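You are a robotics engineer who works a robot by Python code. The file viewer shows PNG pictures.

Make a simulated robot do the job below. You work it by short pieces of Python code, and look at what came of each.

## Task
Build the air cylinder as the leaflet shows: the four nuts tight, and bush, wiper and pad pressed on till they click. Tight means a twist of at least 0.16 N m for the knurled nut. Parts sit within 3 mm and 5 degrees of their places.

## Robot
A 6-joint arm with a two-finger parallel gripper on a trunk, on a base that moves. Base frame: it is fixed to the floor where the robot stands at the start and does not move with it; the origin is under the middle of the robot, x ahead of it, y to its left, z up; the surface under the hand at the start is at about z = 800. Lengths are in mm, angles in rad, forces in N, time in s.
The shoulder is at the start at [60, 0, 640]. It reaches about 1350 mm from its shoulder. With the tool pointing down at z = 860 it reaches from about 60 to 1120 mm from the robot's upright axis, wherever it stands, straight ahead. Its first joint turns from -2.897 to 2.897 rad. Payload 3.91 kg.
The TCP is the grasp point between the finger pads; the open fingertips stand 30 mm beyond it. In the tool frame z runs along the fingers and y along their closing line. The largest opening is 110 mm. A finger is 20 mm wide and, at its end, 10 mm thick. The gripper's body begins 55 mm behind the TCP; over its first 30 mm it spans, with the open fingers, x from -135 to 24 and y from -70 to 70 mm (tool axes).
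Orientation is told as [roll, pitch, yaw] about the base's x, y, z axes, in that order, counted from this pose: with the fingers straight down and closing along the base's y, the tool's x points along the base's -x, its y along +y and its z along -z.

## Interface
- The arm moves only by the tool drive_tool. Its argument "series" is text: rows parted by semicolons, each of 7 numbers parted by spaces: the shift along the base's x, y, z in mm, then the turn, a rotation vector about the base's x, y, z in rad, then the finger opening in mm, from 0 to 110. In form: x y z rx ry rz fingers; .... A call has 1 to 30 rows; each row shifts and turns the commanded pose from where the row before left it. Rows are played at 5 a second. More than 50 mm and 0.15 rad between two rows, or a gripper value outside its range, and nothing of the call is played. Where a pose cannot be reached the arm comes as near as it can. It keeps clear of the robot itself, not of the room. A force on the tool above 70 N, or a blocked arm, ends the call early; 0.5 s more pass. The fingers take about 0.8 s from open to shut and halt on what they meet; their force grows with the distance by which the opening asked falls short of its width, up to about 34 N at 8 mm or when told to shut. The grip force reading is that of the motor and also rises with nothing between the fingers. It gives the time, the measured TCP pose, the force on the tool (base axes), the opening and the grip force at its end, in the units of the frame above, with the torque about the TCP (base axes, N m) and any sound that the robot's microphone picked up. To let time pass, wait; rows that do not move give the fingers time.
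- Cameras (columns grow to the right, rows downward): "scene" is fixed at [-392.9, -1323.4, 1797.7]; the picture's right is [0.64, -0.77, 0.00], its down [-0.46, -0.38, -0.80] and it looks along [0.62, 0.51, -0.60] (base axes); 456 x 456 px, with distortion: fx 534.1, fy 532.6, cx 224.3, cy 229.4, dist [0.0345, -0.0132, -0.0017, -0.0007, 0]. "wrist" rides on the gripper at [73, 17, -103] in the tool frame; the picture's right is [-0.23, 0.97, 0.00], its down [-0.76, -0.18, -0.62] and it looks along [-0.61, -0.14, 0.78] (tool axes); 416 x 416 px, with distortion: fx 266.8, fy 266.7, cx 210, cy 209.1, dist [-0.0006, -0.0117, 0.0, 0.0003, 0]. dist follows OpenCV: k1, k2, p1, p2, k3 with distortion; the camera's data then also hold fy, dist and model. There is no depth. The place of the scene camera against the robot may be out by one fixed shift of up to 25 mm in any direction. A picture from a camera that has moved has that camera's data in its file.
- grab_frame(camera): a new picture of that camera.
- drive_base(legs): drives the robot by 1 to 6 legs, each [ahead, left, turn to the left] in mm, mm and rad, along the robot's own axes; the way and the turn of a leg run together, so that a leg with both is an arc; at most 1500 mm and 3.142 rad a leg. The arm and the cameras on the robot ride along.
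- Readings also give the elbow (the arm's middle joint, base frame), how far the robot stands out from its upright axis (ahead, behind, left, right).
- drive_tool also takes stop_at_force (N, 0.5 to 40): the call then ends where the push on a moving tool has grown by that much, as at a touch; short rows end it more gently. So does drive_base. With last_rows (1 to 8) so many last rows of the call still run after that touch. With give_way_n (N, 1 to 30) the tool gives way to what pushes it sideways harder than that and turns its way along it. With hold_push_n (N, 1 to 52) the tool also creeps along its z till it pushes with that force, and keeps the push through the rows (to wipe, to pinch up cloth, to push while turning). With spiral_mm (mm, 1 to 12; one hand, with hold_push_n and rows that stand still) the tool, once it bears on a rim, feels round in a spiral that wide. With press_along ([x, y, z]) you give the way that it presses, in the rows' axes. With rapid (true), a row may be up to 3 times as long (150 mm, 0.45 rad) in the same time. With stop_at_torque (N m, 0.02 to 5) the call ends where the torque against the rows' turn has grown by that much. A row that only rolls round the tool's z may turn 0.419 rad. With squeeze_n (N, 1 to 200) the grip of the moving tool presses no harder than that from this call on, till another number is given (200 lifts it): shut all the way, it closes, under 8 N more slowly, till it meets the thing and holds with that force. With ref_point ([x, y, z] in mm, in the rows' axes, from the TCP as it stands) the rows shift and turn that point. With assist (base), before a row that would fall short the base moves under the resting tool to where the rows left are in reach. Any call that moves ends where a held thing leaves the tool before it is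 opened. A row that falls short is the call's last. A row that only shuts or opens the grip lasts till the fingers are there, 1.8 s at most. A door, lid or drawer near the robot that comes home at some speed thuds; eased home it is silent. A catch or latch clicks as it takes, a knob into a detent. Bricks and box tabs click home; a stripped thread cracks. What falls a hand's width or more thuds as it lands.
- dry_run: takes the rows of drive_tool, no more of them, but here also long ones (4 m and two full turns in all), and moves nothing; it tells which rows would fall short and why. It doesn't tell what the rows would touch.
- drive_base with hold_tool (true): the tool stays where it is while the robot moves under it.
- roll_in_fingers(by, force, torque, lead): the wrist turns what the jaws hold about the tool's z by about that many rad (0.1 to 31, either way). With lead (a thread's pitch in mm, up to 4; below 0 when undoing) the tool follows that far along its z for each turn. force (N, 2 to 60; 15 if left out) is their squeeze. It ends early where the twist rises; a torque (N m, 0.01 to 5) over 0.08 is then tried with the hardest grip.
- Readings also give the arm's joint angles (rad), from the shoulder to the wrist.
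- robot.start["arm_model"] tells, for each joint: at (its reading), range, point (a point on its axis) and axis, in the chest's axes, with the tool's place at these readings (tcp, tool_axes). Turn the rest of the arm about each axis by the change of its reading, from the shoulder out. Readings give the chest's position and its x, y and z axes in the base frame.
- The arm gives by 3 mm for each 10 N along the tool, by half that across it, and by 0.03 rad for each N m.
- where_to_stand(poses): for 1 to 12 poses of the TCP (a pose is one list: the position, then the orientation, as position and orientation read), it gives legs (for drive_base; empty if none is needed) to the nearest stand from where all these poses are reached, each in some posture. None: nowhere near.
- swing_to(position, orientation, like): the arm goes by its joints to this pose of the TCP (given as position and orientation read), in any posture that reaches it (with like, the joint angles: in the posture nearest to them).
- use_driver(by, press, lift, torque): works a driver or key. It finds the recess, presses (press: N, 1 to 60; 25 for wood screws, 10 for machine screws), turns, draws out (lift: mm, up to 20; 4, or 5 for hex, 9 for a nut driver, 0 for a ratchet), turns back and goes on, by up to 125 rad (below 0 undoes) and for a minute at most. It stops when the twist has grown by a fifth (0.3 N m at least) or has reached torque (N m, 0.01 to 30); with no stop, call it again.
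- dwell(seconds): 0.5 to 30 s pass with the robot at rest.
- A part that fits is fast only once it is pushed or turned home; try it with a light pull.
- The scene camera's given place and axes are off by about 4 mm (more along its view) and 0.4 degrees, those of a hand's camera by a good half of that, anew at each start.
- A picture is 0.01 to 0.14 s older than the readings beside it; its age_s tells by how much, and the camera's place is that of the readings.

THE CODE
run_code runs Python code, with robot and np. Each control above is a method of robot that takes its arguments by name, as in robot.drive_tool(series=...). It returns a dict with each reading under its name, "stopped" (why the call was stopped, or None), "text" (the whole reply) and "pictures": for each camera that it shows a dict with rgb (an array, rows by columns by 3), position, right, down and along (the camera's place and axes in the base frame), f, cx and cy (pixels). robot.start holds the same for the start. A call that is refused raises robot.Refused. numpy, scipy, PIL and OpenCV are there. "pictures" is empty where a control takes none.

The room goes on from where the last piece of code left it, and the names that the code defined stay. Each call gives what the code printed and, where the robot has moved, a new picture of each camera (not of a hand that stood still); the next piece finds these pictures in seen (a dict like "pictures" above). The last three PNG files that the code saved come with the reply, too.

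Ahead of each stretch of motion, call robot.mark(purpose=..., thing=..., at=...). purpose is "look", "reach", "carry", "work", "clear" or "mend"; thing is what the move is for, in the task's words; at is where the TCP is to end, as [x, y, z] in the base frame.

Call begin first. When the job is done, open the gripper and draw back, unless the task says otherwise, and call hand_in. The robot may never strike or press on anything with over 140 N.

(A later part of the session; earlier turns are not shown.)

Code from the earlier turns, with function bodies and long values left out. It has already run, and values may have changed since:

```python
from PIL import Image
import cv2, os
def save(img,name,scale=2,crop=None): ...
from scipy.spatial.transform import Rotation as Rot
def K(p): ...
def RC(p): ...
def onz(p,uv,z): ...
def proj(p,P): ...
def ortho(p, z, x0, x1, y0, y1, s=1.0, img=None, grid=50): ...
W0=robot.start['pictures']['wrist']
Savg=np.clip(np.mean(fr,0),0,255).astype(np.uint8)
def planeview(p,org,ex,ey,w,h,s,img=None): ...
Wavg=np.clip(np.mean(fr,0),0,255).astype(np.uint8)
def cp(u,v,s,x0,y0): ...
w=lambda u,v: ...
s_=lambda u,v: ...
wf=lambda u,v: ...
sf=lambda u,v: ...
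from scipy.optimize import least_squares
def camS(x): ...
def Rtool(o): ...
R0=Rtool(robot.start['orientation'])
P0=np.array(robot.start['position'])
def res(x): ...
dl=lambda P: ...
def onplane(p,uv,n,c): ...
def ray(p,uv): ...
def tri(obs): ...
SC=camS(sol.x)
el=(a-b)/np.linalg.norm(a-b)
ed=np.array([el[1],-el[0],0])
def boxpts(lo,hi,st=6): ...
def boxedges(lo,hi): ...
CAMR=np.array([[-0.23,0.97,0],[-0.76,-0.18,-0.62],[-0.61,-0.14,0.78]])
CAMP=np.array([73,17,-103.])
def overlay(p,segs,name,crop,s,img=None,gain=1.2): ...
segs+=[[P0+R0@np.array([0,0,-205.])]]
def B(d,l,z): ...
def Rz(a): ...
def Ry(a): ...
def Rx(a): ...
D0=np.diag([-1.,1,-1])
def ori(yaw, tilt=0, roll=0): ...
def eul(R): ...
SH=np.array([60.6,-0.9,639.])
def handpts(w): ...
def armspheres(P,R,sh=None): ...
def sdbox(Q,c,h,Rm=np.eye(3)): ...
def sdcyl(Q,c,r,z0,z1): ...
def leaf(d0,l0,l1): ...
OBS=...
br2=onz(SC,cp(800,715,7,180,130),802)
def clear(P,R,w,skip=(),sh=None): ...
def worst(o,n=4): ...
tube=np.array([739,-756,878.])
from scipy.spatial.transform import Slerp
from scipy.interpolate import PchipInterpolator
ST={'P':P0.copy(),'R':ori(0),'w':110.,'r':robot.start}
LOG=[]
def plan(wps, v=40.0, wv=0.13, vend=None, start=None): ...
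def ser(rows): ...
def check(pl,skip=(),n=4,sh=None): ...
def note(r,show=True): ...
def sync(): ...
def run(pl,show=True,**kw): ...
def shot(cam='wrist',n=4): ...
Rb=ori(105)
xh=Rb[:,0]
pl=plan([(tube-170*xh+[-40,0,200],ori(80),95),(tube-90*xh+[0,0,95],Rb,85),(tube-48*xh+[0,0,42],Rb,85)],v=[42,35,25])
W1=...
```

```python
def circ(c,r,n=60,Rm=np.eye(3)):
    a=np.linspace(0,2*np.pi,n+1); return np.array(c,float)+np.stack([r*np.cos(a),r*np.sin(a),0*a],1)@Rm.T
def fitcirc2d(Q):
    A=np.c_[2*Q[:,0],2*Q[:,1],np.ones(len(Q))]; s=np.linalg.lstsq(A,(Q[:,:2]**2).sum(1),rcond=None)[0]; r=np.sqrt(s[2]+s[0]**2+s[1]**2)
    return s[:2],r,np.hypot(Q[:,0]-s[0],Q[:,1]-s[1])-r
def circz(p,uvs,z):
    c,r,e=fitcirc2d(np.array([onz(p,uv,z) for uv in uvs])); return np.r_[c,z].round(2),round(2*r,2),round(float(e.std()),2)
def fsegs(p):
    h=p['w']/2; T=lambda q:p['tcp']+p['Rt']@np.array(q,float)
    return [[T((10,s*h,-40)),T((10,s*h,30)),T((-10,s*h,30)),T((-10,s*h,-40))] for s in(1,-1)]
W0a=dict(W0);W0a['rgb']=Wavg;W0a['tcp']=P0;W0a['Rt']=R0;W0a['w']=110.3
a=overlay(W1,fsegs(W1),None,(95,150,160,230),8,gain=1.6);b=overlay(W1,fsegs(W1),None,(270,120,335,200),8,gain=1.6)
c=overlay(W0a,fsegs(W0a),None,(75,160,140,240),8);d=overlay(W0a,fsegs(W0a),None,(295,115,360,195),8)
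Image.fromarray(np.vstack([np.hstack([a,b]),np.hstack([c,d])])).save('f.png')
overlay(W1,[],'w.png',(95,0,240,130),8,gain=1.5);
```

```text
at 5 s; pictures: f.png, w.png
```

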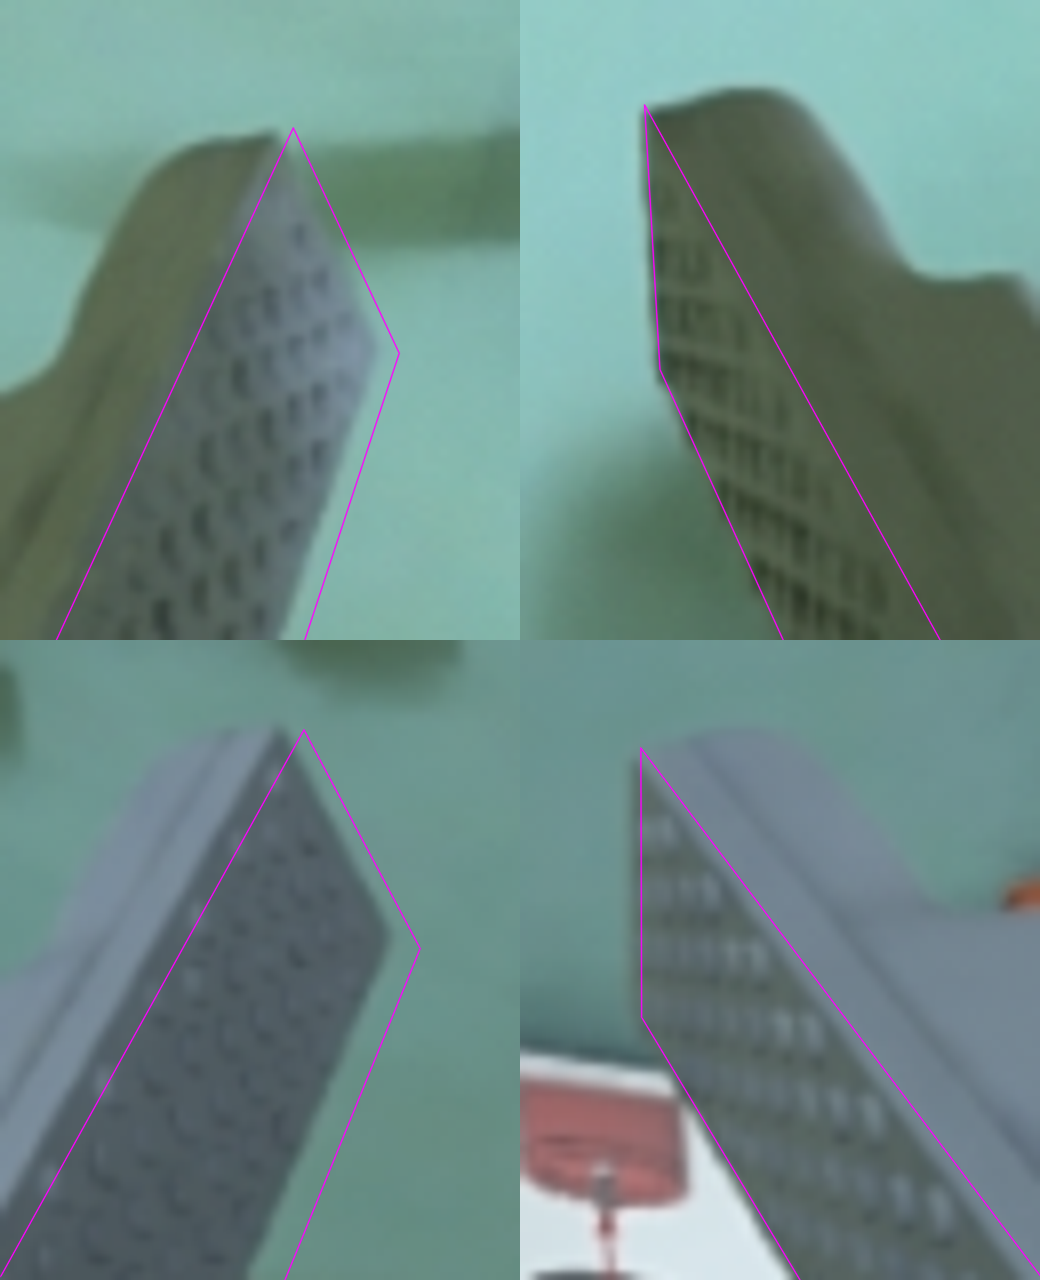

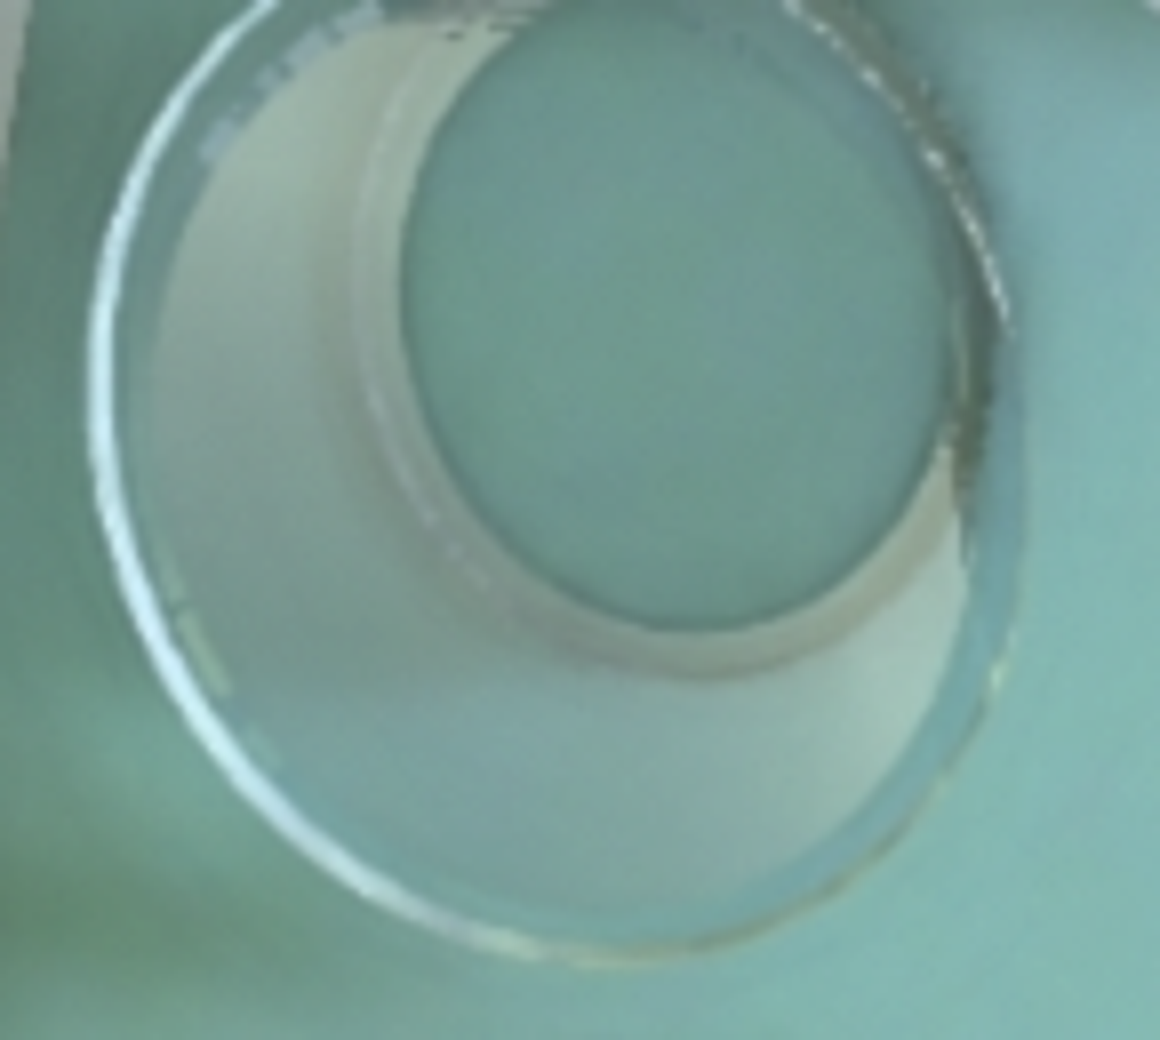

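```python
CAL=np.zeros(6)
def cal(p,x=None):
    x=CAL if x is None else x
    q=dict(p); R=RC(p); q['position']=np.array(p['position'])+R.T@x[:3]; q['right'],q['down'],q['along']=Rot.from_rotvec(x[3:6]).as_matrix()@R; return q
for p in (W0a,W1): print((p['Rt'].T@(p['position']-p['tcp'])).round(2),(RC(p)@p['Rt']).round(4).tolist())
CAMP=np.mean([p['Rt'].T@(p['position']-p['tcp']) for p in (W0a,W1)],0)
u_,s__,vt_=np.linalg.svd(np.mean([RC(p)@p['Rt'] for p in (W0a,W1)],0)); CAMR=u_@vt_
def toolcam(p,x=None):
    q=dict(p); q['position']=CAMP; q['right'],q['down'],q['along']=CAMR; return cal(q,x)
FO=[(85.8,-1,10,cp(278,132,8,95,150)),(85.8,-1,-10,cp(378,350,8,95,150)),(85.8,1,10,cp(122,110,8,270,120)),(85.8,1,-10,cp(138,378,8,270,120)),
(110.3,-1,10,cp(279,87,8,75,160)),(110.3,-1,-10,cp(392,295,8,75,160)),(110.3,1,10,cp(112,117,8,295,115)),(110.3,1,-10,cp(115,385,8,295,115))]
FE=[(85.8,-1,-10,cp(278,640,8,95,150)),(85.8,1,-10,cp(262,640,8,270,120)),(110.3,-1,-10,cp(246,640,8,75,160)),(110.3,-1,10,cp(0,565,8,75,160)),(110.3,1,-10,cp(270,640,8,295,115))]
def fres(x,dg):
    c=toolcam(W1,x); r=[]
    for w_,s,xx,uv in FO: r+=list((proj(c,(xx,s*(w_/2+dg),30))[0]-uv)/0.4)
    for w_,s,xx,uv in FE:
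        a,b=proj(c,[(xx,s*(w_/2+dg),30),(xx,s*(w_/2+dg),-20)]); t=(b-a)/np.linalg.norm(b-a); r.append(((uv-a)@np.array([t[1],-t[0]]))/0.4)
    return np.array(r)
sol=least_squares(lambda x:np.r_[fres(x[:6],x[6]),x[:3]/1.7,x[3:6]/0.003,x[6]/0.5],np.zeros(7),x_scale=[1,1,1,.002,.002,.002,1]); print(sol.x.round(4),(fres(sol.x[:6],sol.x[6])*.4).round(1))
CAL=sol.x[:6].copy()
c8=lambda L:[cp(u,v,8,95,0) for u,v in L]
bot=c8([(400,280),(420,170),(480,70),(420,420),(480,535),(580,610),(700,634),(820,600),(900,530),(940,450)])
top=c8([(86,390),(105,230),(170,90),(105,560),(180,725),(300,860),(450,945),(620,970),(780,930),(900,845),(990,720),(1026,520),(1008,320),(940,150)])
topi=c8([(152,380),(175,260),(230,140),(720,890),(850,810),(935,690),(965,580)])
C1=cal(W1)
print(circz(C1,bot,800))
for z in (870,874,878,882): print(circz(C1,top,z),circz(C1,topi,z))
print('br2 hole',tri([(C1,wf(482,399)),(SC,cp(800,718,7,180,130))]))
print('back edge',dl(onz(C1,wf(205,0),800)),dl(onz(C1,wf(135,620),800)),'leaf corner',dl(onz(C1,wf(1000,45),800)),dl(onz(C1,wf(930,0),800)))
```

```text
[  73.49   17.18 -103.51] [[-0.2288, 0.9735, -0.001], [-0.7605, -0.1794, -0.624], [-0.6076, -0.142, 0.7814]]
[  72.9    17.21 -103.19] [[-0.225, 0.9744, -0.001], [-0.7611, -0.1764, -0.6242], [-0.6083, -0.1396, 0.7813]]
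[ 7.3480e-01  2.1540e-01 -1.4182e+00 -5.0000e-04 -2.6000e-03  7.2000e-03
  1.0825e+00] [-0.3 -0.1  0.3  0.5  0.3  0.3 -0.  -0.5 -0.1 -0.4  0.1  0.9  0.4 -0.5
 -0.2 -0.6 -0.4  0.5 -0.1  0.2  0.3]
(array([ 748.74, -757.47,  800.  ]), np.float64(50.09), 0.24)
(array([ 749.81, -755.92,  870.  ]), np.float64(61.05), 0.25) (array([ 749.5 , -756.39,  870.  ]), np.float64(52.72), 0.08)
(array([ 749.23, -756.65,  874.  ]), np.float64(59.48), 0.24) (array([ 748.92, -757.1 ,  874.  ]), np.float64(51.36), 0.08)
(array([ 748.64, -757.37,  878.  ]), np.float64(57.9), 0.23) (array([ 748.35, -757.81,  878.  ]), np.float64(50.0), 0.08)
(array([ 748.06, -758.09,  882.  ]), np.float64(56.33), 0.23) (array([ 747.77, -758.52,  882.  ]), np.float64(48.64), 0.08)
br2 hole (array([ 739.56856234, -661.43552022,  798.73028393]), [array([0.10106601, 1.24170435]), array([0.29116826, 0.24602748])])
back edge [1044.95454205 -421.72799316  800.        ] [1044.22292908 -159.18046146  800.        ] leaf corner [ 842.95099292 -501.50621846  800.        ] [ 868.0073685  -500.89721973  800.        ]
at 5 s; pictures: none, as the robot has not moved
```

```python
OBS['leafAC']=leaf(843,-925,-501); OBS['wall']=lambda Q:1056-Q@ed
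tube=np.array([748.6,-757.4,878.])
off=np.array(ST['r']['position'])-ST['P']
Rb=ori(107); xh=Rb[:,0]
G=tube+[0,0,1]-off*0.7
pl=plan([(G-32*xh+[0,0,10],Rb,82),(G,Rb,78)],v=[20,14])
if check(pl)>8:
    robot.mark(purpose='reach',thing='barrel',at=G.tolist())
    r=run(pl)
    W2=shot(); C2=cal(W2)
    overlay(C2,[circ(tube,29),circ(tube,25),circ(tube-[0,0,78],25)]+fsegs(W2),'w.png',(90,60,340,280),4)
```

```text
6 rows; clear [('leafAC/cam', 9.8), ('wall/arm', 16.8), ('leafAC/arm', 17.5), ('wall/body', 18.5)]
t 6.8 P [750.0, -757.3, 880.3] o [0.0, -0.001, 1.867] F [0.0, 0.3, -0.3] M [0.03, -0.02, -0.01] w 78.1 g 0.1 | stop: None {"joints allow a turn about the tool's z of": [5.585, -0.175]}
   meas-cmd [0.93 1.03 2.  ] [ 0.001   0.0003 -0.0005]
at 7 s; pictures: scene, wrist, w.png
```

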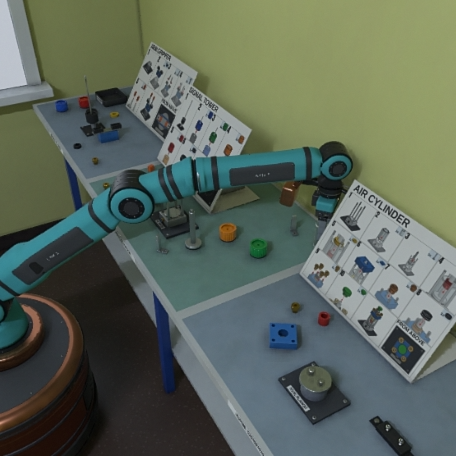

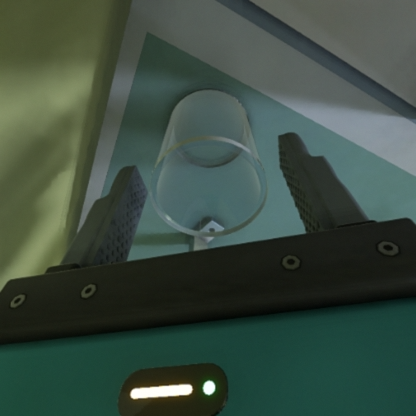

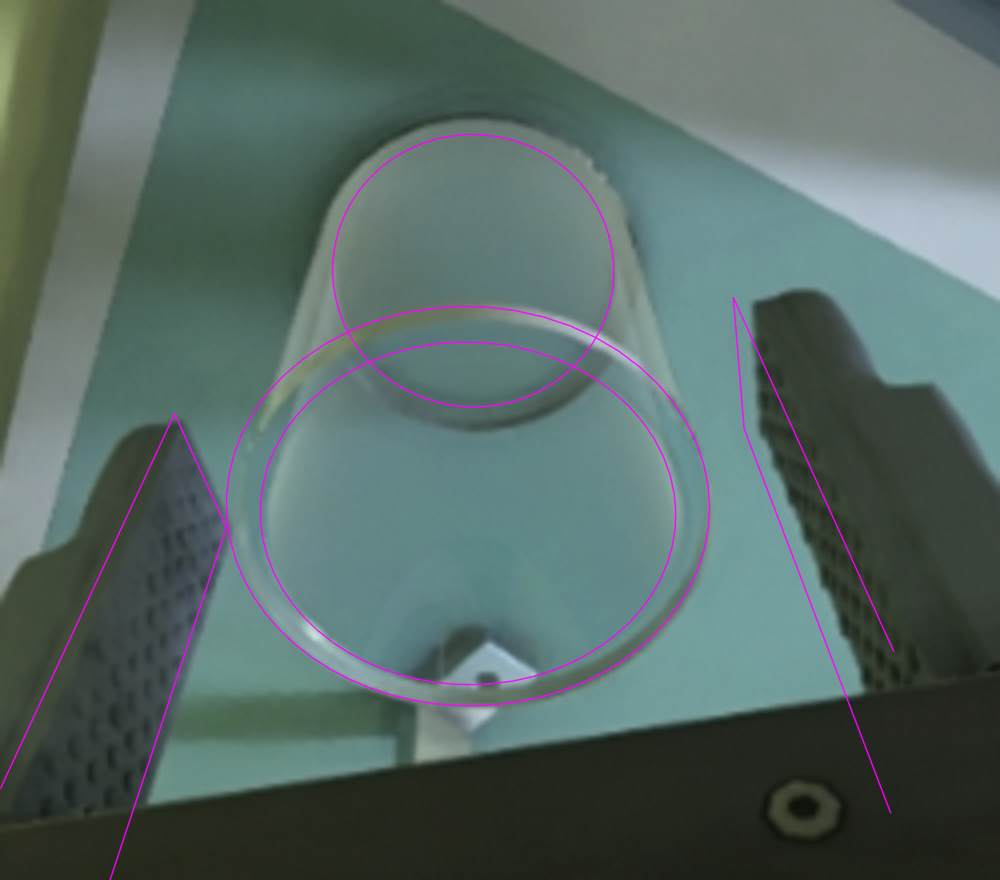

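```python
for p in (W0a,W1,W2,LOG[-1]): print(p['tcp'],p['position'],(p['Rt'].T@(p['position']-p['tcp'])).round(2),(RC(p)@p['Rt']).round(4).tolist())
for i in range(3):
    r=robot.grab_frame(camera='wrist'); print(r['text'][:300].replace('\n',' | '), r['pictures']['wrist']['position'],r['pictures']['wrist']['right'])
```

```text
Traceback (most recent call last):
  File "code15", line 2, in <module>
    for p in (W0a,W1,W2,LOG[-1]): print(p['tcp'],p['position'],(p['Rt'].T@(p['position']-p['tcp'])).round(2),(RC(p)@p['Rt']).round(4).tolist())
                        ~~~^^^^
IndexError: list index out of range
at 7 s; pictures: none, as the robot has not moved
```

```python
for p in (W0a,W1,W2): print(p['tcp'],p['position'],(p['Rt'].T@(p['position']-p['tcp'])).round(2),(RC(p)@p['Rt']).round(4).tolist())
for i in range(3):
    r=robot.grab_frame(camera='wrist'); print(r['text'][:300].replace('\n',' | '), r['pictures']['wrist']['position'],r['pictures']['wrist']['right'])
print(ST['r']['pictures'].keys(), {k:v for k,v in seen['wrist'].items() if k!='rgb'})
```

```text
[ 514.  -297.8 1173.4] [ 440.6 -280.8 1277. ] [  73.49   17.18 -103.51] [[-0.2288, 0.9735, -0.001], [-0.7605, -0.1794, -0.624], [-0.6076, -0.142, 0.7814]]
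[ 725.9 -708.3  921. ] [ 727.8 -783.3 1024.1] [  72.9    17.21 -103.19] [[-0.225, 0.9744, -0.001], [-0.7611, -0.1764, -0.6242], [-0.6083, -0.1396, 0.7813]]
[ 750.  -757.3  880.3] [ 753.  -831.2  982.7] [  71.46   18.7  -102.47] [[-0.227, 0.9739, -0.0007], [-0.7611, -0.1779, -0.6237], [-0.6076, -0.1411, 0.7816]]
taken [ 753.  -831.2  982.7] [-9.977e-01 -6.720e-02  9.000e-04]
taken [ 753.  -831.2  982.7] [-9.977e-01 -6.720e-02  9.000e-04]
taken [ 753.  -831.2  982.7] [-9.977e-01 -6.720e-02  9.000e-04]
dict_keys([]) {'position': array([ 753. , -831.2,  982.7]), 'right': array([-9.977e-01, -6.720e-02,  9.000e-04]), 'down': array([-0.0518,  0.7793,  0.6245]), 'along': array([-0.0426,  0.623 , -0.781 ]), 'f': 266.8, 'cx': 210.0, 'cy': 209.1, 'fy': 266.7, 'dist': array([-0.0006, -0.0117,  0.    ,  0.0003,  0.    ]), 'model': 'radial', 'age_s': 0.038}
at 7 s; pictures: none, as the robot has not moved
```

```python
CAMP=np.array([73.1,17.2,-103.3]); u_,s__,vt_=np.linalg.svd(np.mean([RC(p)@p['Rt'] for p in (W0a,W1,W2)],0)); CAMR=u_@vt_
def shot(cam='wrist',n=4):
    rs=[robot.grab_frame(camera=cam) for i in range(n)]
    p=dict(rs[-1]['pictures'][cam]); p['rgb']=np.clip(np.mean([r['pictures'][cam]['rgb'].astype(float) for r in rs],0)+.5,0,255).astype(np.uint8)
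    if cam=='scene':
        q=dict(SC); q['rgb']=p['rgb']; return q
    p['Rt']=RC(p).T@CAMR; p['tcp']=p['position']-p['Rt']@CAMP; p['w']=ST['r']['gripper_width']; p['cmd']=ST['P'].copy(); p['read']=np.array(ST['r']['position']); LOG.append(p)
    print('   cam-tcp',p['tcp'].round(2),'minus cmd',(p['tcp']-ST['P']).round(2),'minus reading',(p['tcp']-p['read']).round(2),'rot',Rot.from_matrix(p['Rt']@ST['R'].T).as_rotvec().round(4))
    return p
def grip(w,n=1,**kw): return run([[0,0,0,0,0,0,w]]*n,**kw)
robot.mark(purpose='reach',thing='barrel',at=ST['P'].tolist())
r=grip(0,squeeze_n=25)
if 52<r['gripper_width']<61:
    G=ST['P'].copy(); A=np.array([548.,-334.,0]); Ra=ori(68.3)
    pl=plan([(G-6*xh+[0,0,7],Rb),(G-36*xh+[0,0,18],Rb),(G-52*xh+[-30,0,80],ori(100)),(np.array([620,-520,1045]),ori(80)),(A+[0,0,1046],Ra)],v=[8,18,35,42,42])
    pl2=dict(pl); pl2['W']=pl['W']*0+58
    if check(pl2)>6:
        robot.mark(purpose='carry',thing='barrel',at=pl['Q'][-1].tolist())
        r=run(pl); W3=shot(); overlay(cal(W3),[],'w.png',(120,20,300,260),5)
```

```text
t 8.7 P [750.3, -757.5, 880.4] o [0.002, -0.001, 1.867] F [-0.6, 0.4, -0.2] M [0.01, 0.0, -0.02] w 55.5 g 19.4 | stop: None {'mean force': [-0.01, 0.09, 0.19], "joints allow a turn about the tool's z of": [5.585, -0.175]}
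   meas-cmd [1.23 0.83 2.1 ] [ 0.0004  0.0022 -0.0005]
17 rows; clear [('leafAC/cam', 6.6), ('wall/arm', 17.7), ('wall/body', 19.5), ('leafAC/arm', 19.6)]
t 11.2 P [655.2, -612.0, 1023.3] o [0.003, -0.001, 1.538] F [0.5, -0.4, -0.7] M [0.05, 0.05, 0.01] w 31.8 g 0.1 | stop: stopped in row 11: the held thing left the tool; the commanded pose is now the measured one {"joints allow a turn about the tool's z of": [5.236, -0.524], 'heard': 'thud', 'stopped in row 11': 'the held thing left the tool; the commanded pose is now the measured one'}
   meas-cmd [0. 0. 0.] [0. 0. 0.]
   cam-tcp [ 653.87 -611.37 1025.32] minus cmd [-1.33  0.63  2.02] minus reading [-1.33  0.63  2.02] rot [-0.0066 -0.0039  0.0001]
at 11 s; pictures: scene, wrist, w.png
```

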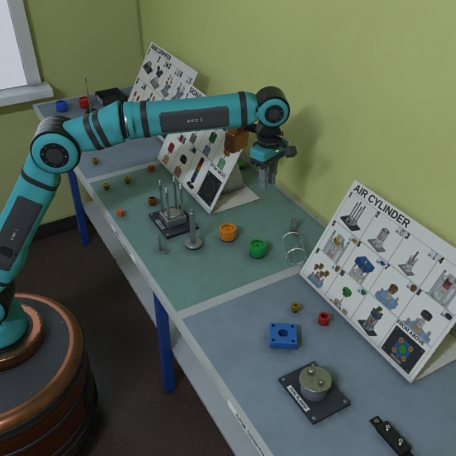

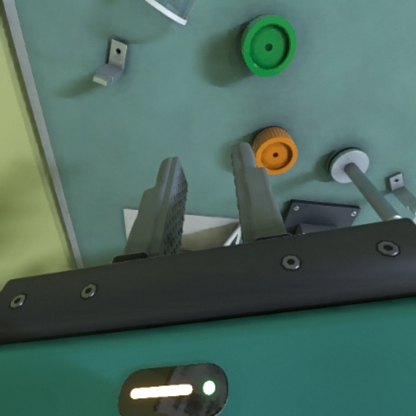

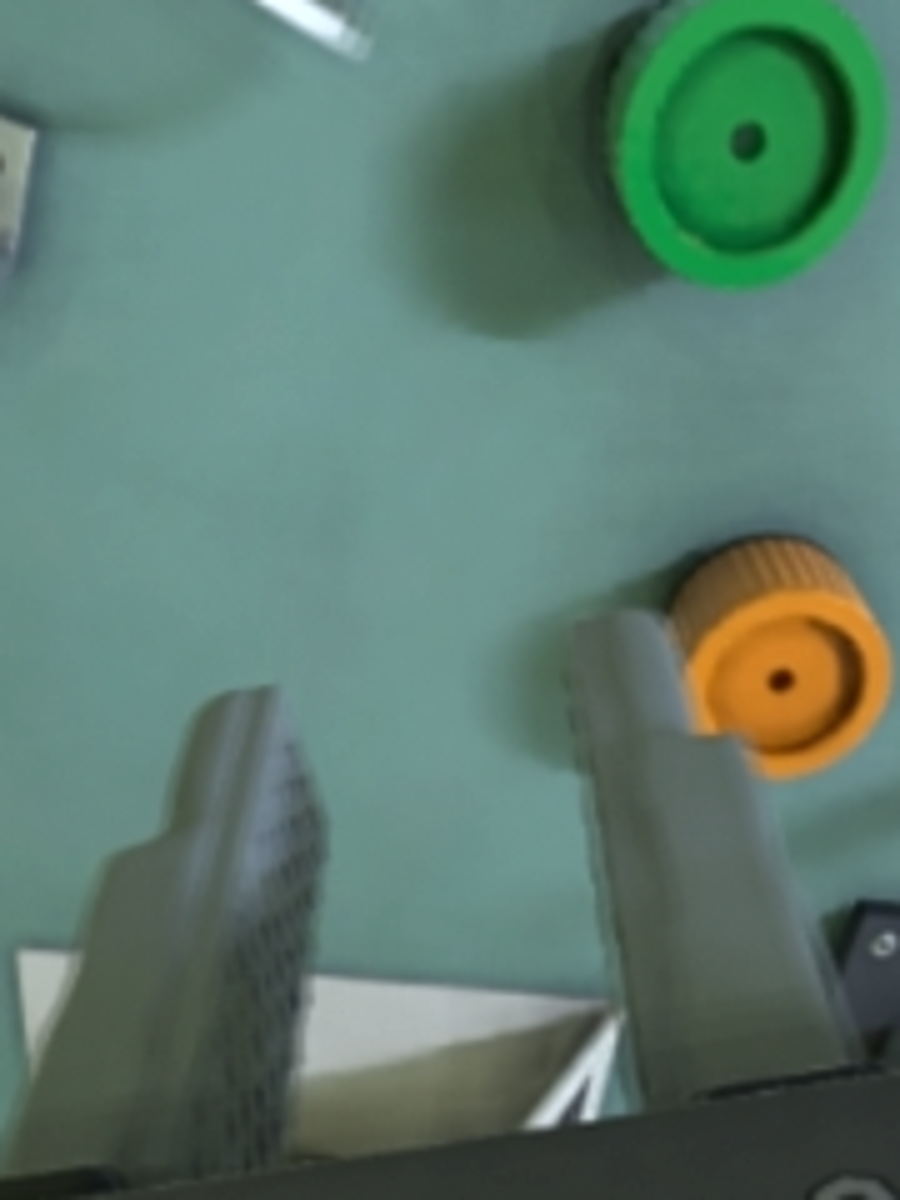

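```python
print(np.c_[pl['rows'],pl['Q']].round(2))
print(r['text'])
S2=shot('scene',8); save(np.clip(S2['rgb']*1.3,0,255).astype(np.uint8),'s.png',10,(240,195,335,285))
W3=shot(); C3=cal(W3); save(W3['rgb'],'w.png',4,(60,0,330,200))
print('br2',onz(C3,cp(118,51,1,0,0),802),'green',onz(C3,cp(747,142,5,120,20),830),'orange',onz(C3,cp(780,680,5,120,20),830))
```

```text
[[-4.40000e-01  1.44000e+00  2.95000e+00  0.00000e+00  0.00000e+00
  -0.00000e+00  0.00000e+00  7.48630e+02 -7.56900e+02  8.81250e+02]
 [-1.87000e+00  6.44000e+00  5.28000e+00  0.00000e+00  0.00000e+00
   0.00000e+00  0.00000e+00  7.46770e+02 -7.50460e+02  8.86530e+02]
 [-4.30000e+00  1.75300e+01  5.12000e+00  0.00000e+00  0.00000e+00
   0.00000e+00  0.00000e+00  7.42460e+02 -7.32930e+02  8.91640e+02]
 [-8.11000e+00  1.24200e+01  1.17200e+01  0.00000e+00  0.00000e+00
  -2.00000e-02  0.00000e+00  7.34350e+02 -7.20510e+02  9.03370e+02]
 [-1.73200e+01  5.98000e+00  3.30500e+01  0.00000e+00  0.00000e+00
  -6.00000e-02  0.00000e+00  7.17030e+02 -7.14530e+02  9.36420e+02]
 [-1.75100e+01  9.52000e+00  2.78300e+01  0.00000e+00  0.00000e+00
  -6.00000e-02  0.00000e+00  6.99520e+02 -7.05010e+02  9.64250e+02]
 [-1.56900e+01  2.22900e+01  2.20200e+01  0.00000e+00  0.00000e+00
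  -6.00000e-02  0.00000e+00  6.83830e+02 -6.82720e+02  9.86270e+02]
 [-1.54700e+01  3.33600e+01  2.10500e+01  0.00000e+00  0.00000e+00
  -6.00000e-02  0.00000e+00  6.68360e+02 -6.49360e+02  1.00732e+03]
 [-1.53000e+01  4.00300e+01  1.80900e+01  0.00000e+00  0.00000e+00
  -6.00000e-02  0.00000e+00  6.53070e+02 -6.09330e+02  1.02541e+03]
 [-1.51700e+01  4.23000e+01  1.31500e+01  0.00000e+00  0.00000e+00
  -6.00000e-02  0.00000e+00  6.37900e+02 -5.67030e+02  1.03855e+03]
 [-1.51000e+01  4.01600e+01  6.22000e+00  0.00000e+00  0.00000e+00
  -6.00000e-02  0.00000e+00  6.22800e+02 -5.26870e+02  1.04477e+03]
 [-1.50300e+01  3.67300e+01  5.30000e-01  0.00000e+00  0.00000e+00
  -5.00000e-02  0.00000e+00  6.07770e+02 -4.90140e+02  1.04530e+03]
 [-1.49200e+01  3.74100e+01  3.00000e-01  0.00000e+00  0.00000e+00
  -4.00000e-02  0.00000e+00  5.92840e+02 -4.52720e+02  1.04560e+03]
 [-1.48100e+01  3.81900e+01  2.20000e-01  0.00000e+00  0.00000e+00
  -4.00000e-02  0.00000e+00  5.78030e+02 -4.14530e+02  1.04582e+03]
 [-1.47000e+01  3.89200e+01  1.40000e-01  0.00000e+00  0.00000e+00
  -4.00000e-02  0.00000e+00  5.63320e+02 -3.75610e+02  1.04595e+03]
 [-1.09600e+01  2.96500e+01  4.00000e-02  0.00000e+00  0.00000e+00
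  -3.00000e-02  0.00000e+00  5.52370e+02 -3.45960e+02  1.04600e+03]
 [-4.37000e+00  1.19600e+01  0.00000e+00  0.00000e+00  0.00000e+00
  -1.00000e-02  0.00000e+00  5.48000e+02 -3.34000e+02  1.04600e+03]]
t: 11.2
position: [655.2, -612.0, 1023.3]
orientation: [0.003, -0.001, 1.538]
force: [0.5, -0.4, -0.7]
moment: [0.05, 0.05, 0.01]
gripper_width: 31.8
grasp_force: 0.1
joint angles: [0.799, 0.457, 0.0, 1.045, -0.002, 1.637, -2.337]
elbow: [270.5, -215.7, 1151.0]
joints allow a turn about the tool's z of: [5.236, -0.524]
robot x, y, heading: [-2.9, -0.2, -0.001]
stands out: [716.0, 304.0, 305.0, 713.0]
chest position: [63.5, -2.6, 638.8]
chest axes: [[1.0, 0.0001, -0.0051], [0.0, 1.0, 0.0047], [0.0051, -0.0047, 1.0]]
heard: thud
stopped in row 11: the held thing left the tool; the commanded pose is now the measured one
   cam-tcp [ 653.69 -611.92 1024.34] minus cmd [-1.51  0.08  1.04] minus reading [-1.51  0.08  1.04] rot [-0.0037  0.0007 -0.0025]
br2 [ 739.34227064 -667.53982731  802.        ] green [ 587.42046908 -633.55092855  830.        ] orange [ 593.59960801 -516.35841076  830.        ]
at 13 s; pictures: s.png, w.png
```

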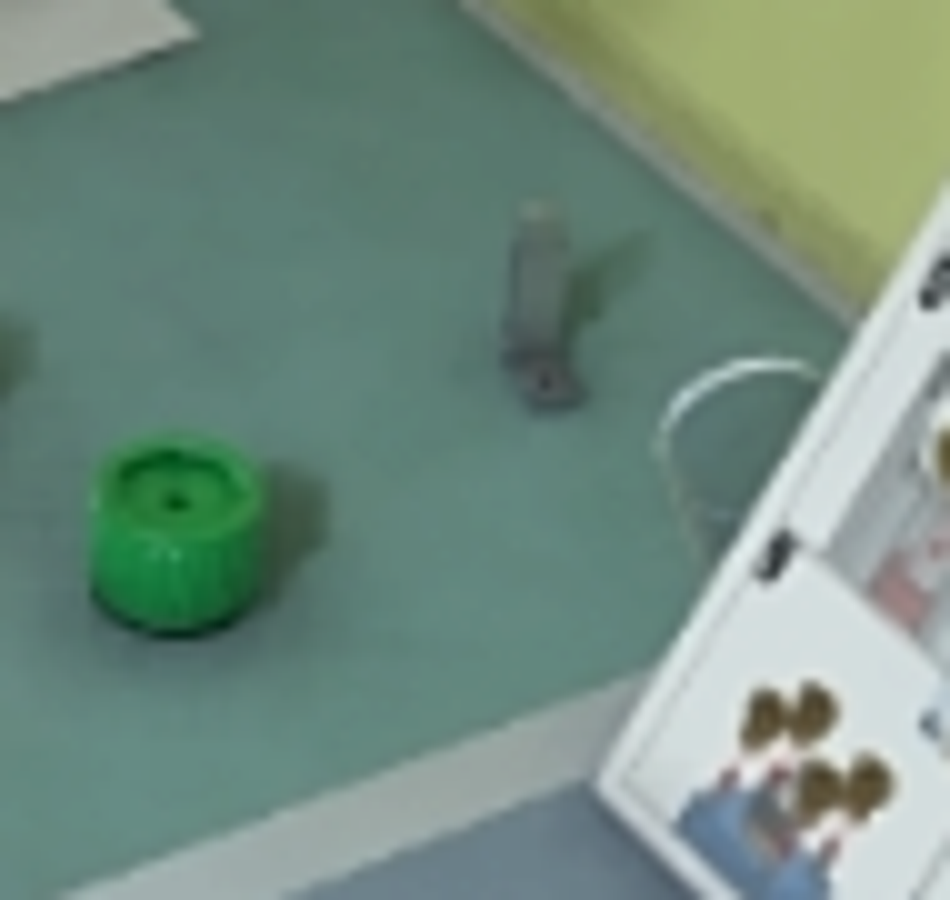

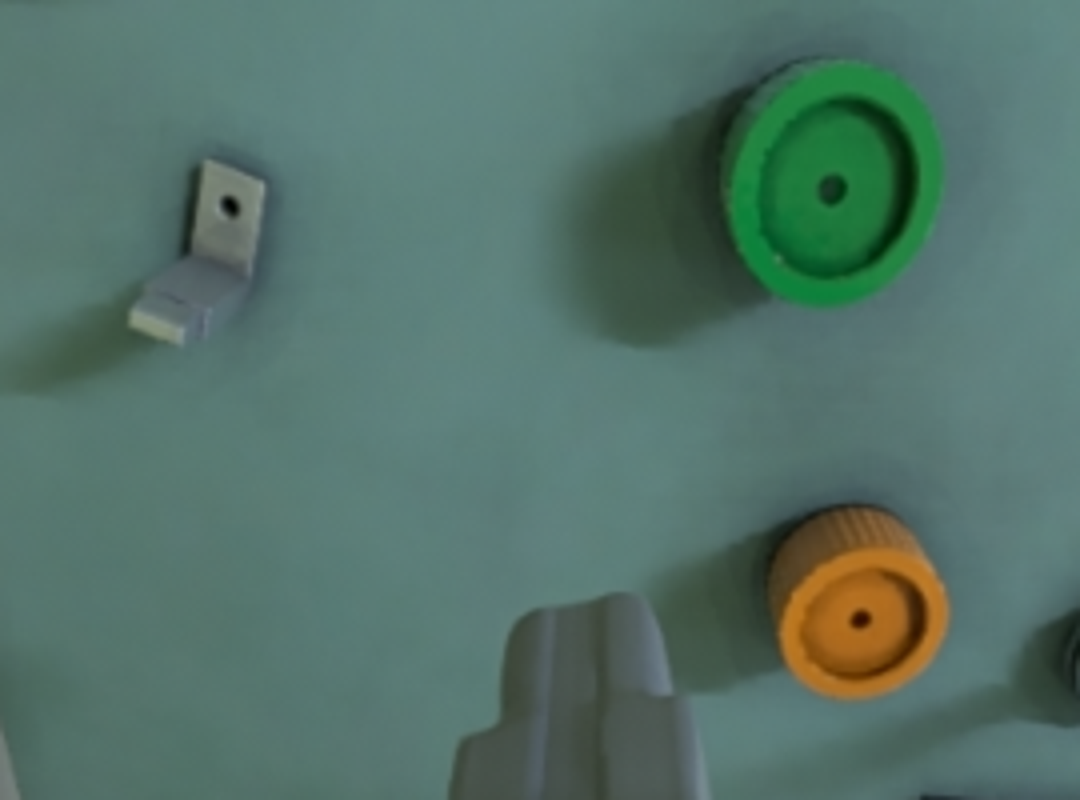

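```python
robot.mark(purpose='mend',thing='barrel',at=ST['P'].tolist())
note(robot.dwell(seconds=1.5))
S3=shot('scene',10); save(np.clip(S3['rgb']*1.4,0,255).astype(np.uint8),'s.png',16,(280,205,340,275))
print(np.abs(S3['rgb'].astype(int)-S2['rgb'])[225:260,300:330].max())
print(onz(C1,wf(482,399),802),onz(C1,wf(480,368),802),onz(C1,wf(513,393),802))
print(onz(C3,cp(230,206,4,60,0),802),onz(C3,cp(205,160,4,60,0),802),onz(C3,cp(266,181,4,60,0),802))
q=onz(SC,cp(755,430,10,240,195),829); print(q,dl(q))
```

```text
t 14.5 P [654.0, -611.1, 1025.4] o [0.004, 0.002, 1.536] F [0.7, -0.3, 0.1] M [-0.02, 0.0, 0.02] w 0.0 g 26.4 | stop: None {'mean force': [0.26, -0.05, 0.04]}
2
[ 739.47940669 -664.49613065  802.        ] [ 740.16745304 -676.95782283  802.        ] [ 727.99021048 -667.42999421  802.        ]
[ 740.07123687 -667.25225911  802.        ] [ 741.57387347 -678.5380729   802.        ] [ 728.26137909 -670.05805476  802.        ]
[ 721.62932357 -743.22497656  829.        ] [ 946.12708773 -421.8717581   829.        ]
at 14 s; pictures: scene, wrist, s.png
```

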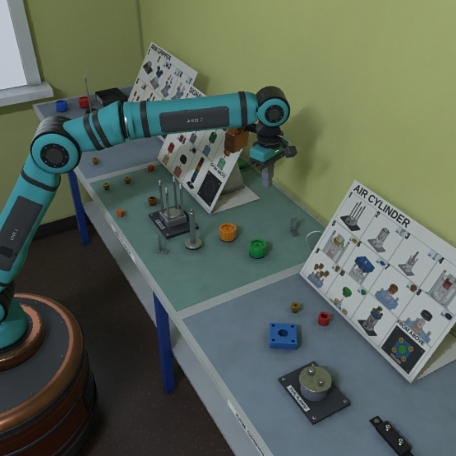

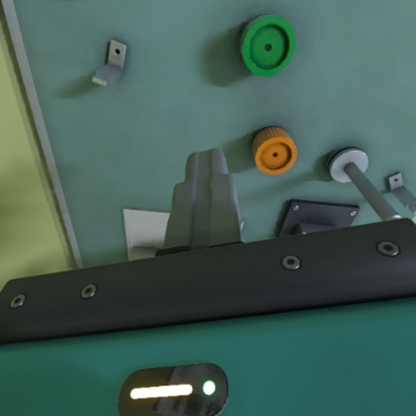

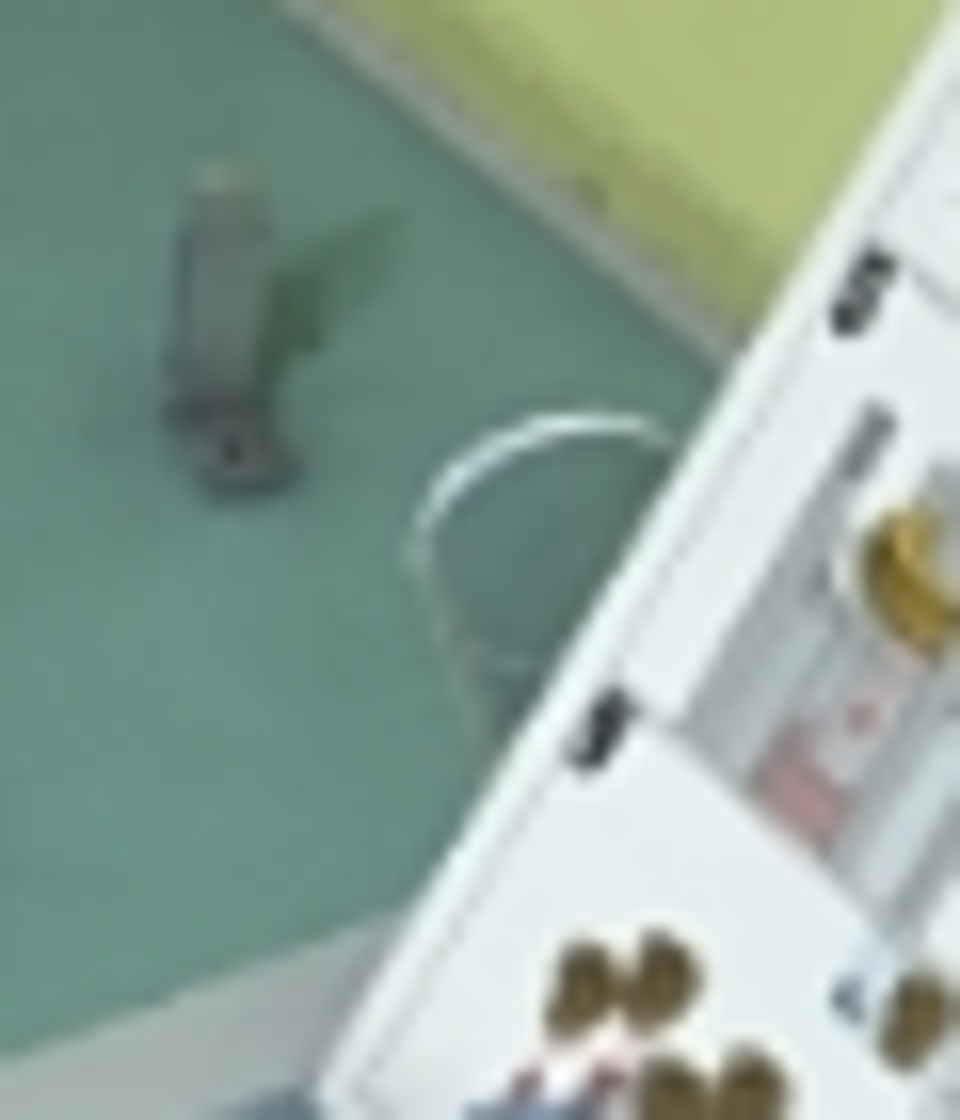

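```python
def cylsegs(E,ax,r=29,L=78,cam=None):
    ax=np.array(ax,float);ax/=np.linalg.norm(ax); u=np.cross(ax,[0.3,0.1,1]);u/=np.linalg.norm(u); Rm=np.stack([u,np.cross(ax,u),ax],1)
    s=[circ(E,r,Rm=Rm),circ(E+L*ax,r,Rm=Rm)]
    if cam is not None:
        v=np.array(cam['position'])-E; v-=ax*(v@ax); D=np.linalg.norm(v); v/=D; n=np.cross(ax,v); c=r/D
        for sg in(1,-1): o=r*(c*v+sg*np.sqrt(1-c*c)*n); s.append(np.linspace(E+o,E+o+L*ax,20))
    return s
def dist2poly(uv,P):
    a=P[:-1];b=P[1:];t=np.clip(((uv-a)*(b-a)).sum(1)/np.maximum(((b-a)**2).sum(1),1e-12),0,1); return np.linalg.norm(a+t[:,None]*(b-a)-uv,axis=1).min()
c16=lambda L:[cp(u,v,16,280,205) for u,v in L]
rim=c16([(412,550),(435,490),(490,445),(570,418),(640,424),(670,438)]); side=c16([(430,620),(455,690),(480,755)])
def rr(x):
    s=cylsegs(np.array([x[0],x[1],829.]),[np.cos(x[2]),np.sin(x[2]),0],r=28.3,cam=SC); P=[proj(SC,q) for q in s]
    return [dist2poly(uv,P[0]) for uv in rim]+[min(dist2poly(uv,P[2]),dist2poly(uv,P[3])) for uv in side]
sol=least_squares(rr,[722,-743,-2.0],x_scale=[1,1,.02]); x=sol.x; E=np.array([x[0],x[1],829.]); ax=np.array([np.cos(x[2]),np.sin(x[2]),0])
print(E,dl(E),np.degrees(x[2]),np.round(sol.fun,2),dl(E+78*ax))
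overlay(S3,cylsegs(E,ax,cam=SC),'s.png',(280,205,340,275),14,gain=1.4)
print('bracket top',tri([(C1,wf(438,522)),(C3,cp(155,328,4,60,0))]))
```

```text
[ 718.11024278 -744.46766947  829.        ] [ 943.32171921 -424.3330835   829.        ] -134.18371722089714 [0.01 0.17 0.   0.03 0.08 0.11 0.17 0.04 0.02] [ 913.63490106 -496.46277799  829.        ]
bracket top (array([ 749.90570042, -651.97964898,  860.18826884]), [array([ 0.47308162, -0.2759639 ]), array([-0.32644161,  0.32517962])])
at 14 s; pictures: s.png
```

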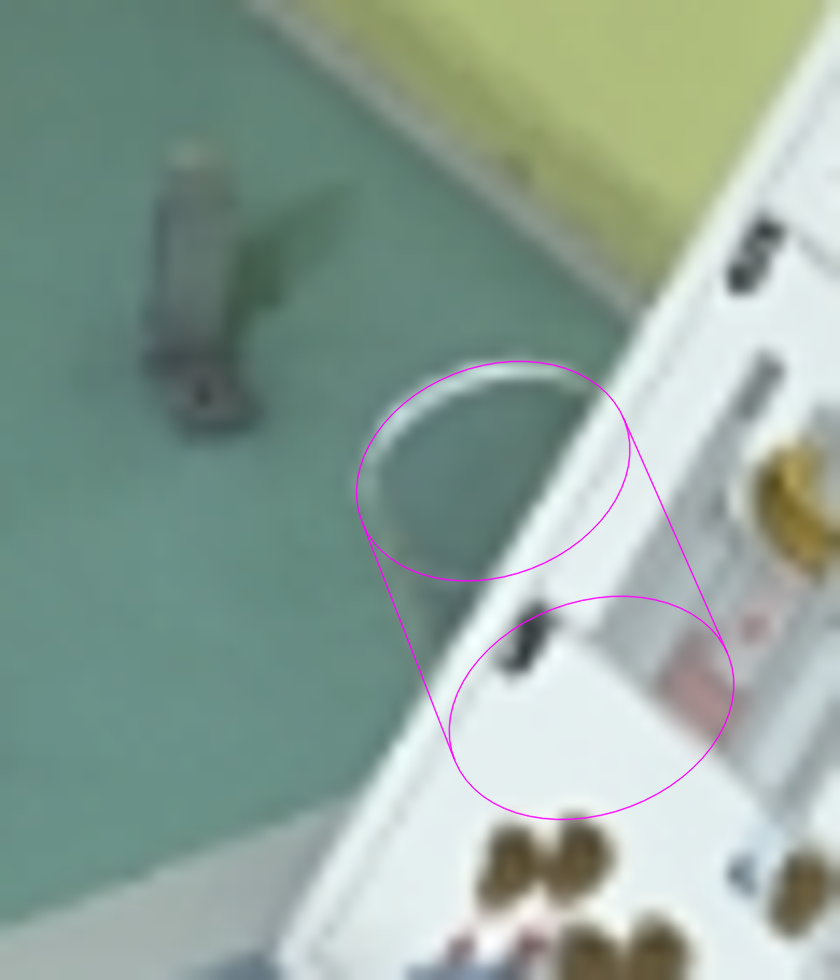

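```python
OBS['br2']=lambda Q:np.minimum(sdcyl(Q,(749,-652),11,800,862),sdcyl(Q,(741,-664),16,800,804))
def lying_grasp(E,ax,th,ph,cin=14,tz=14):
    # ax: from the free end to the far end
    up=np.array([0,0,1.]); th=np.radians(th)
    z=ax*np.sin(th)-up*np.cos(th); x=-ax*np.cos(th)-up*np.sin(th); R=np.stack([x,np.cross(z,x),z],1)
    R=Rot.from_rotvec(ax*np.radians(ph)).as_matrix()@R
    return E+ax*cin-R[:,2]*tz,R
E0=E+np.array([4,0,0]); 
for th in (40,45,50,55):
    for ph in (-30,-20,-10,0,10,20,30):
        P,R=lying_grasp(E0,ax,th,ph); print(th,ph,worst(clear(P,R,76),3))
```

```text
40 -30 [('wall/arm', -78.9), ('assy/arm', -18.7), ('table/fing', -11.2)]
40 -20 [('wall/arm', -54.3), ('table/fing', -5.0), ('leafAC/box', -1.3)]
40 -10 [('wall/arm', -28.2), ('leafAC/box', -2.2), ('table/fing', 2.3)]
40 0 [('leafAC/box', -1.6), ('wall/arm', -1.3), ('table/fing', 10.3)]
40 10 [('table/fing', 2.3), ('leafAC/box', 9.8), ('br2/body', 17.5)]
40 20 [('table/fing', -5.0), ('br2/body', 13.4), ('br2/arm', 27.7)]
40 30 [('table/fing', -11.2), ('br2/body', 10.1), ('br2/arm', 20.0)]
45 -30 [('wall/arm', -78.2), ('assy/arm', -22.0), ('table/fing', -10.9)]
45 -20 [('wall/arm', -55.6), ('table/fing', -4.7), ('wall/body', 6.6)]
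45 -10 [('wall/arm', -31.5), ('table/fing', 2.6), ('leafAC/box', 8.0)]
45 0 [('wall/arm', -6.6), ('leafAC/box', 7.2), ('table/fing', 10.6)]
45 10 [('table/fing', 2.6), ('br2/body', 9.6), ('leafAC/box', 17.7)]
45 20 [('table/fing', -4.7), ('br2/body', 5.0), ('br2/arm', 20.1)]
45 30 [('table/fing', -10.9), ('br2/body', 1.4), ('br2/arm', 13.1)]
50 -30 [('wall/arm', -76.6), ('assy/arm', -20.9), ('wall/box', -16.6)]
50 -20 [('wall/arm', -56.1), ('table/fing', -4.3), ('assy/arm', 5.9)]
50 -10 [('wall/arm', -34.2), ('table/fing', 3.0), ('wall/body', 13.5)]
50 0 [('wall/arm', -11.6), ('br2/body', 7.9), ('table/fing', 11.1)]
50 10 [('br2/body', 2.7), ('table/fing', 3.0), ('wall/arm', 11.0)]
50 20 [('table/fing', -4.3), ('br2/body', -1.4), ('br2/arm', 12.2)]
50 30 [('table/fing', -10.5), ('br2/body', -4.8), ('br2/arm', 5.6)]
55 -30 [('wall/arm', -74.1), ('wall/box', -21.8), ('assy/arm', -17.4)]
55 -20 [('wall/arm', -55.7), ('table/fing', -3.7), ('wall/box', 4.8)]
55 -10 [('wall/arm', -36.2), ('table/fing', 3.6), ('br2/body', 6.3)]
55 0 [('wall/arm', -16.0), ('br2/body', -0.2), ('table/fing', 11.6)]
55 10 [('br2/body', -4.5), ('table/fing', 3.6), ('wall/arm', 4.2)]
55 20 [('br2/body', -8.0), ('table/fing', -3.7), ('br2/arm', 4.7)]
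55 30 [('table/fing', -10.0), ('br2/body', -9.8), ('br2/arm', -2.4)]
at 14 s; pictures: none, as the robot has not moved
```

```python
Pg,Rg=lying_grasp(E0,ax,42,10,cin=14,tz=20); print(Pg,worst(clear(Pg,Rg,76),5))
Ppre=Pg-Rg[:,2]*25+np.array([-8,4,55])
pl=plan([(np.array([650,-620,1020]),ori(10),30),(np.array([660,-640,990]),ori(-75,-10),65),(Ppre,Rg,80)],wv=0.145)
m=check(pl,n=5)
for i in range(0,len(pl['rows']),30): pass
print(len(pl['rows']),robot.dry_run(series=ser(pl['rows'][:30]))['text'])
```

```text
[ 719.82915077 -743.1116058   843.63709571] [('table/fing', 6.8), ('br2/body', 14.6), ('leafAC/box', 16.7), ('wall/arm', 21.8), ('wall/cam', 23.8)]
30 rows; clear [('wall/arm', 27.4), ('wall/cam', 29.3), ('wall/body', 41.4), ('wall/fing', 55.7), ('leafAC/box', 58.0)]
30 every row is in reach
at 14 s; pictures: scene, wrist
```

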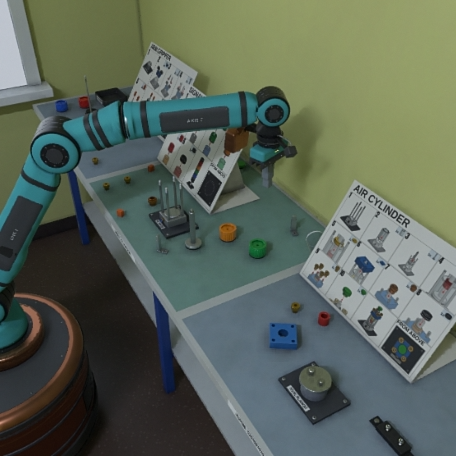

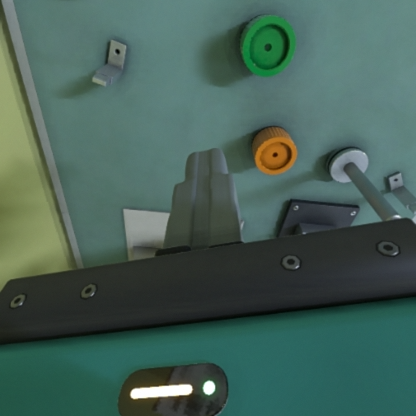

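```python
robot.mark(purpose='mend',thing='barrel',at=Ppre.tolist())
r=run(pl,squeeze_n=200); print(r['joint angles'])
W4=shot(); C4=cal(W4); overlay(C4,cylsegs(E0,ax,cam=C4),'w.png',(90,20,330,260),4.5)
S4=shot('scene'); save(S4['rgb'],'s.png',6,(210,110,380,290))
```

```text
t 21.4 P [719.1, -722.6, 919.2] o [0.234, -0.711, -2.497] F [0.3, 0.2, 0.3] M [0.01, 0.04, 0.02] w 80.1 g 0.0 | stop: None {"joints allow a turn about the tool's z of": [1.047, -4.712]}
   meas-cmd [-2.07  2.27  2.27] [ 0.0044 -0.0072  0.0007]
[0.689, 0.656, 0.0, 1.009, -0.747, 1.421, 1.817]
   cam-tcp [ 719.4  -722.04  918.24] minus cmd [-1.78  2.83  1.31] minus reading [ 0.3   0.56 -0.96] rot [ 0.0062 -0.0057  0.0005]
at 21 s; pictures: scene, wrist, w.png, s.png
```

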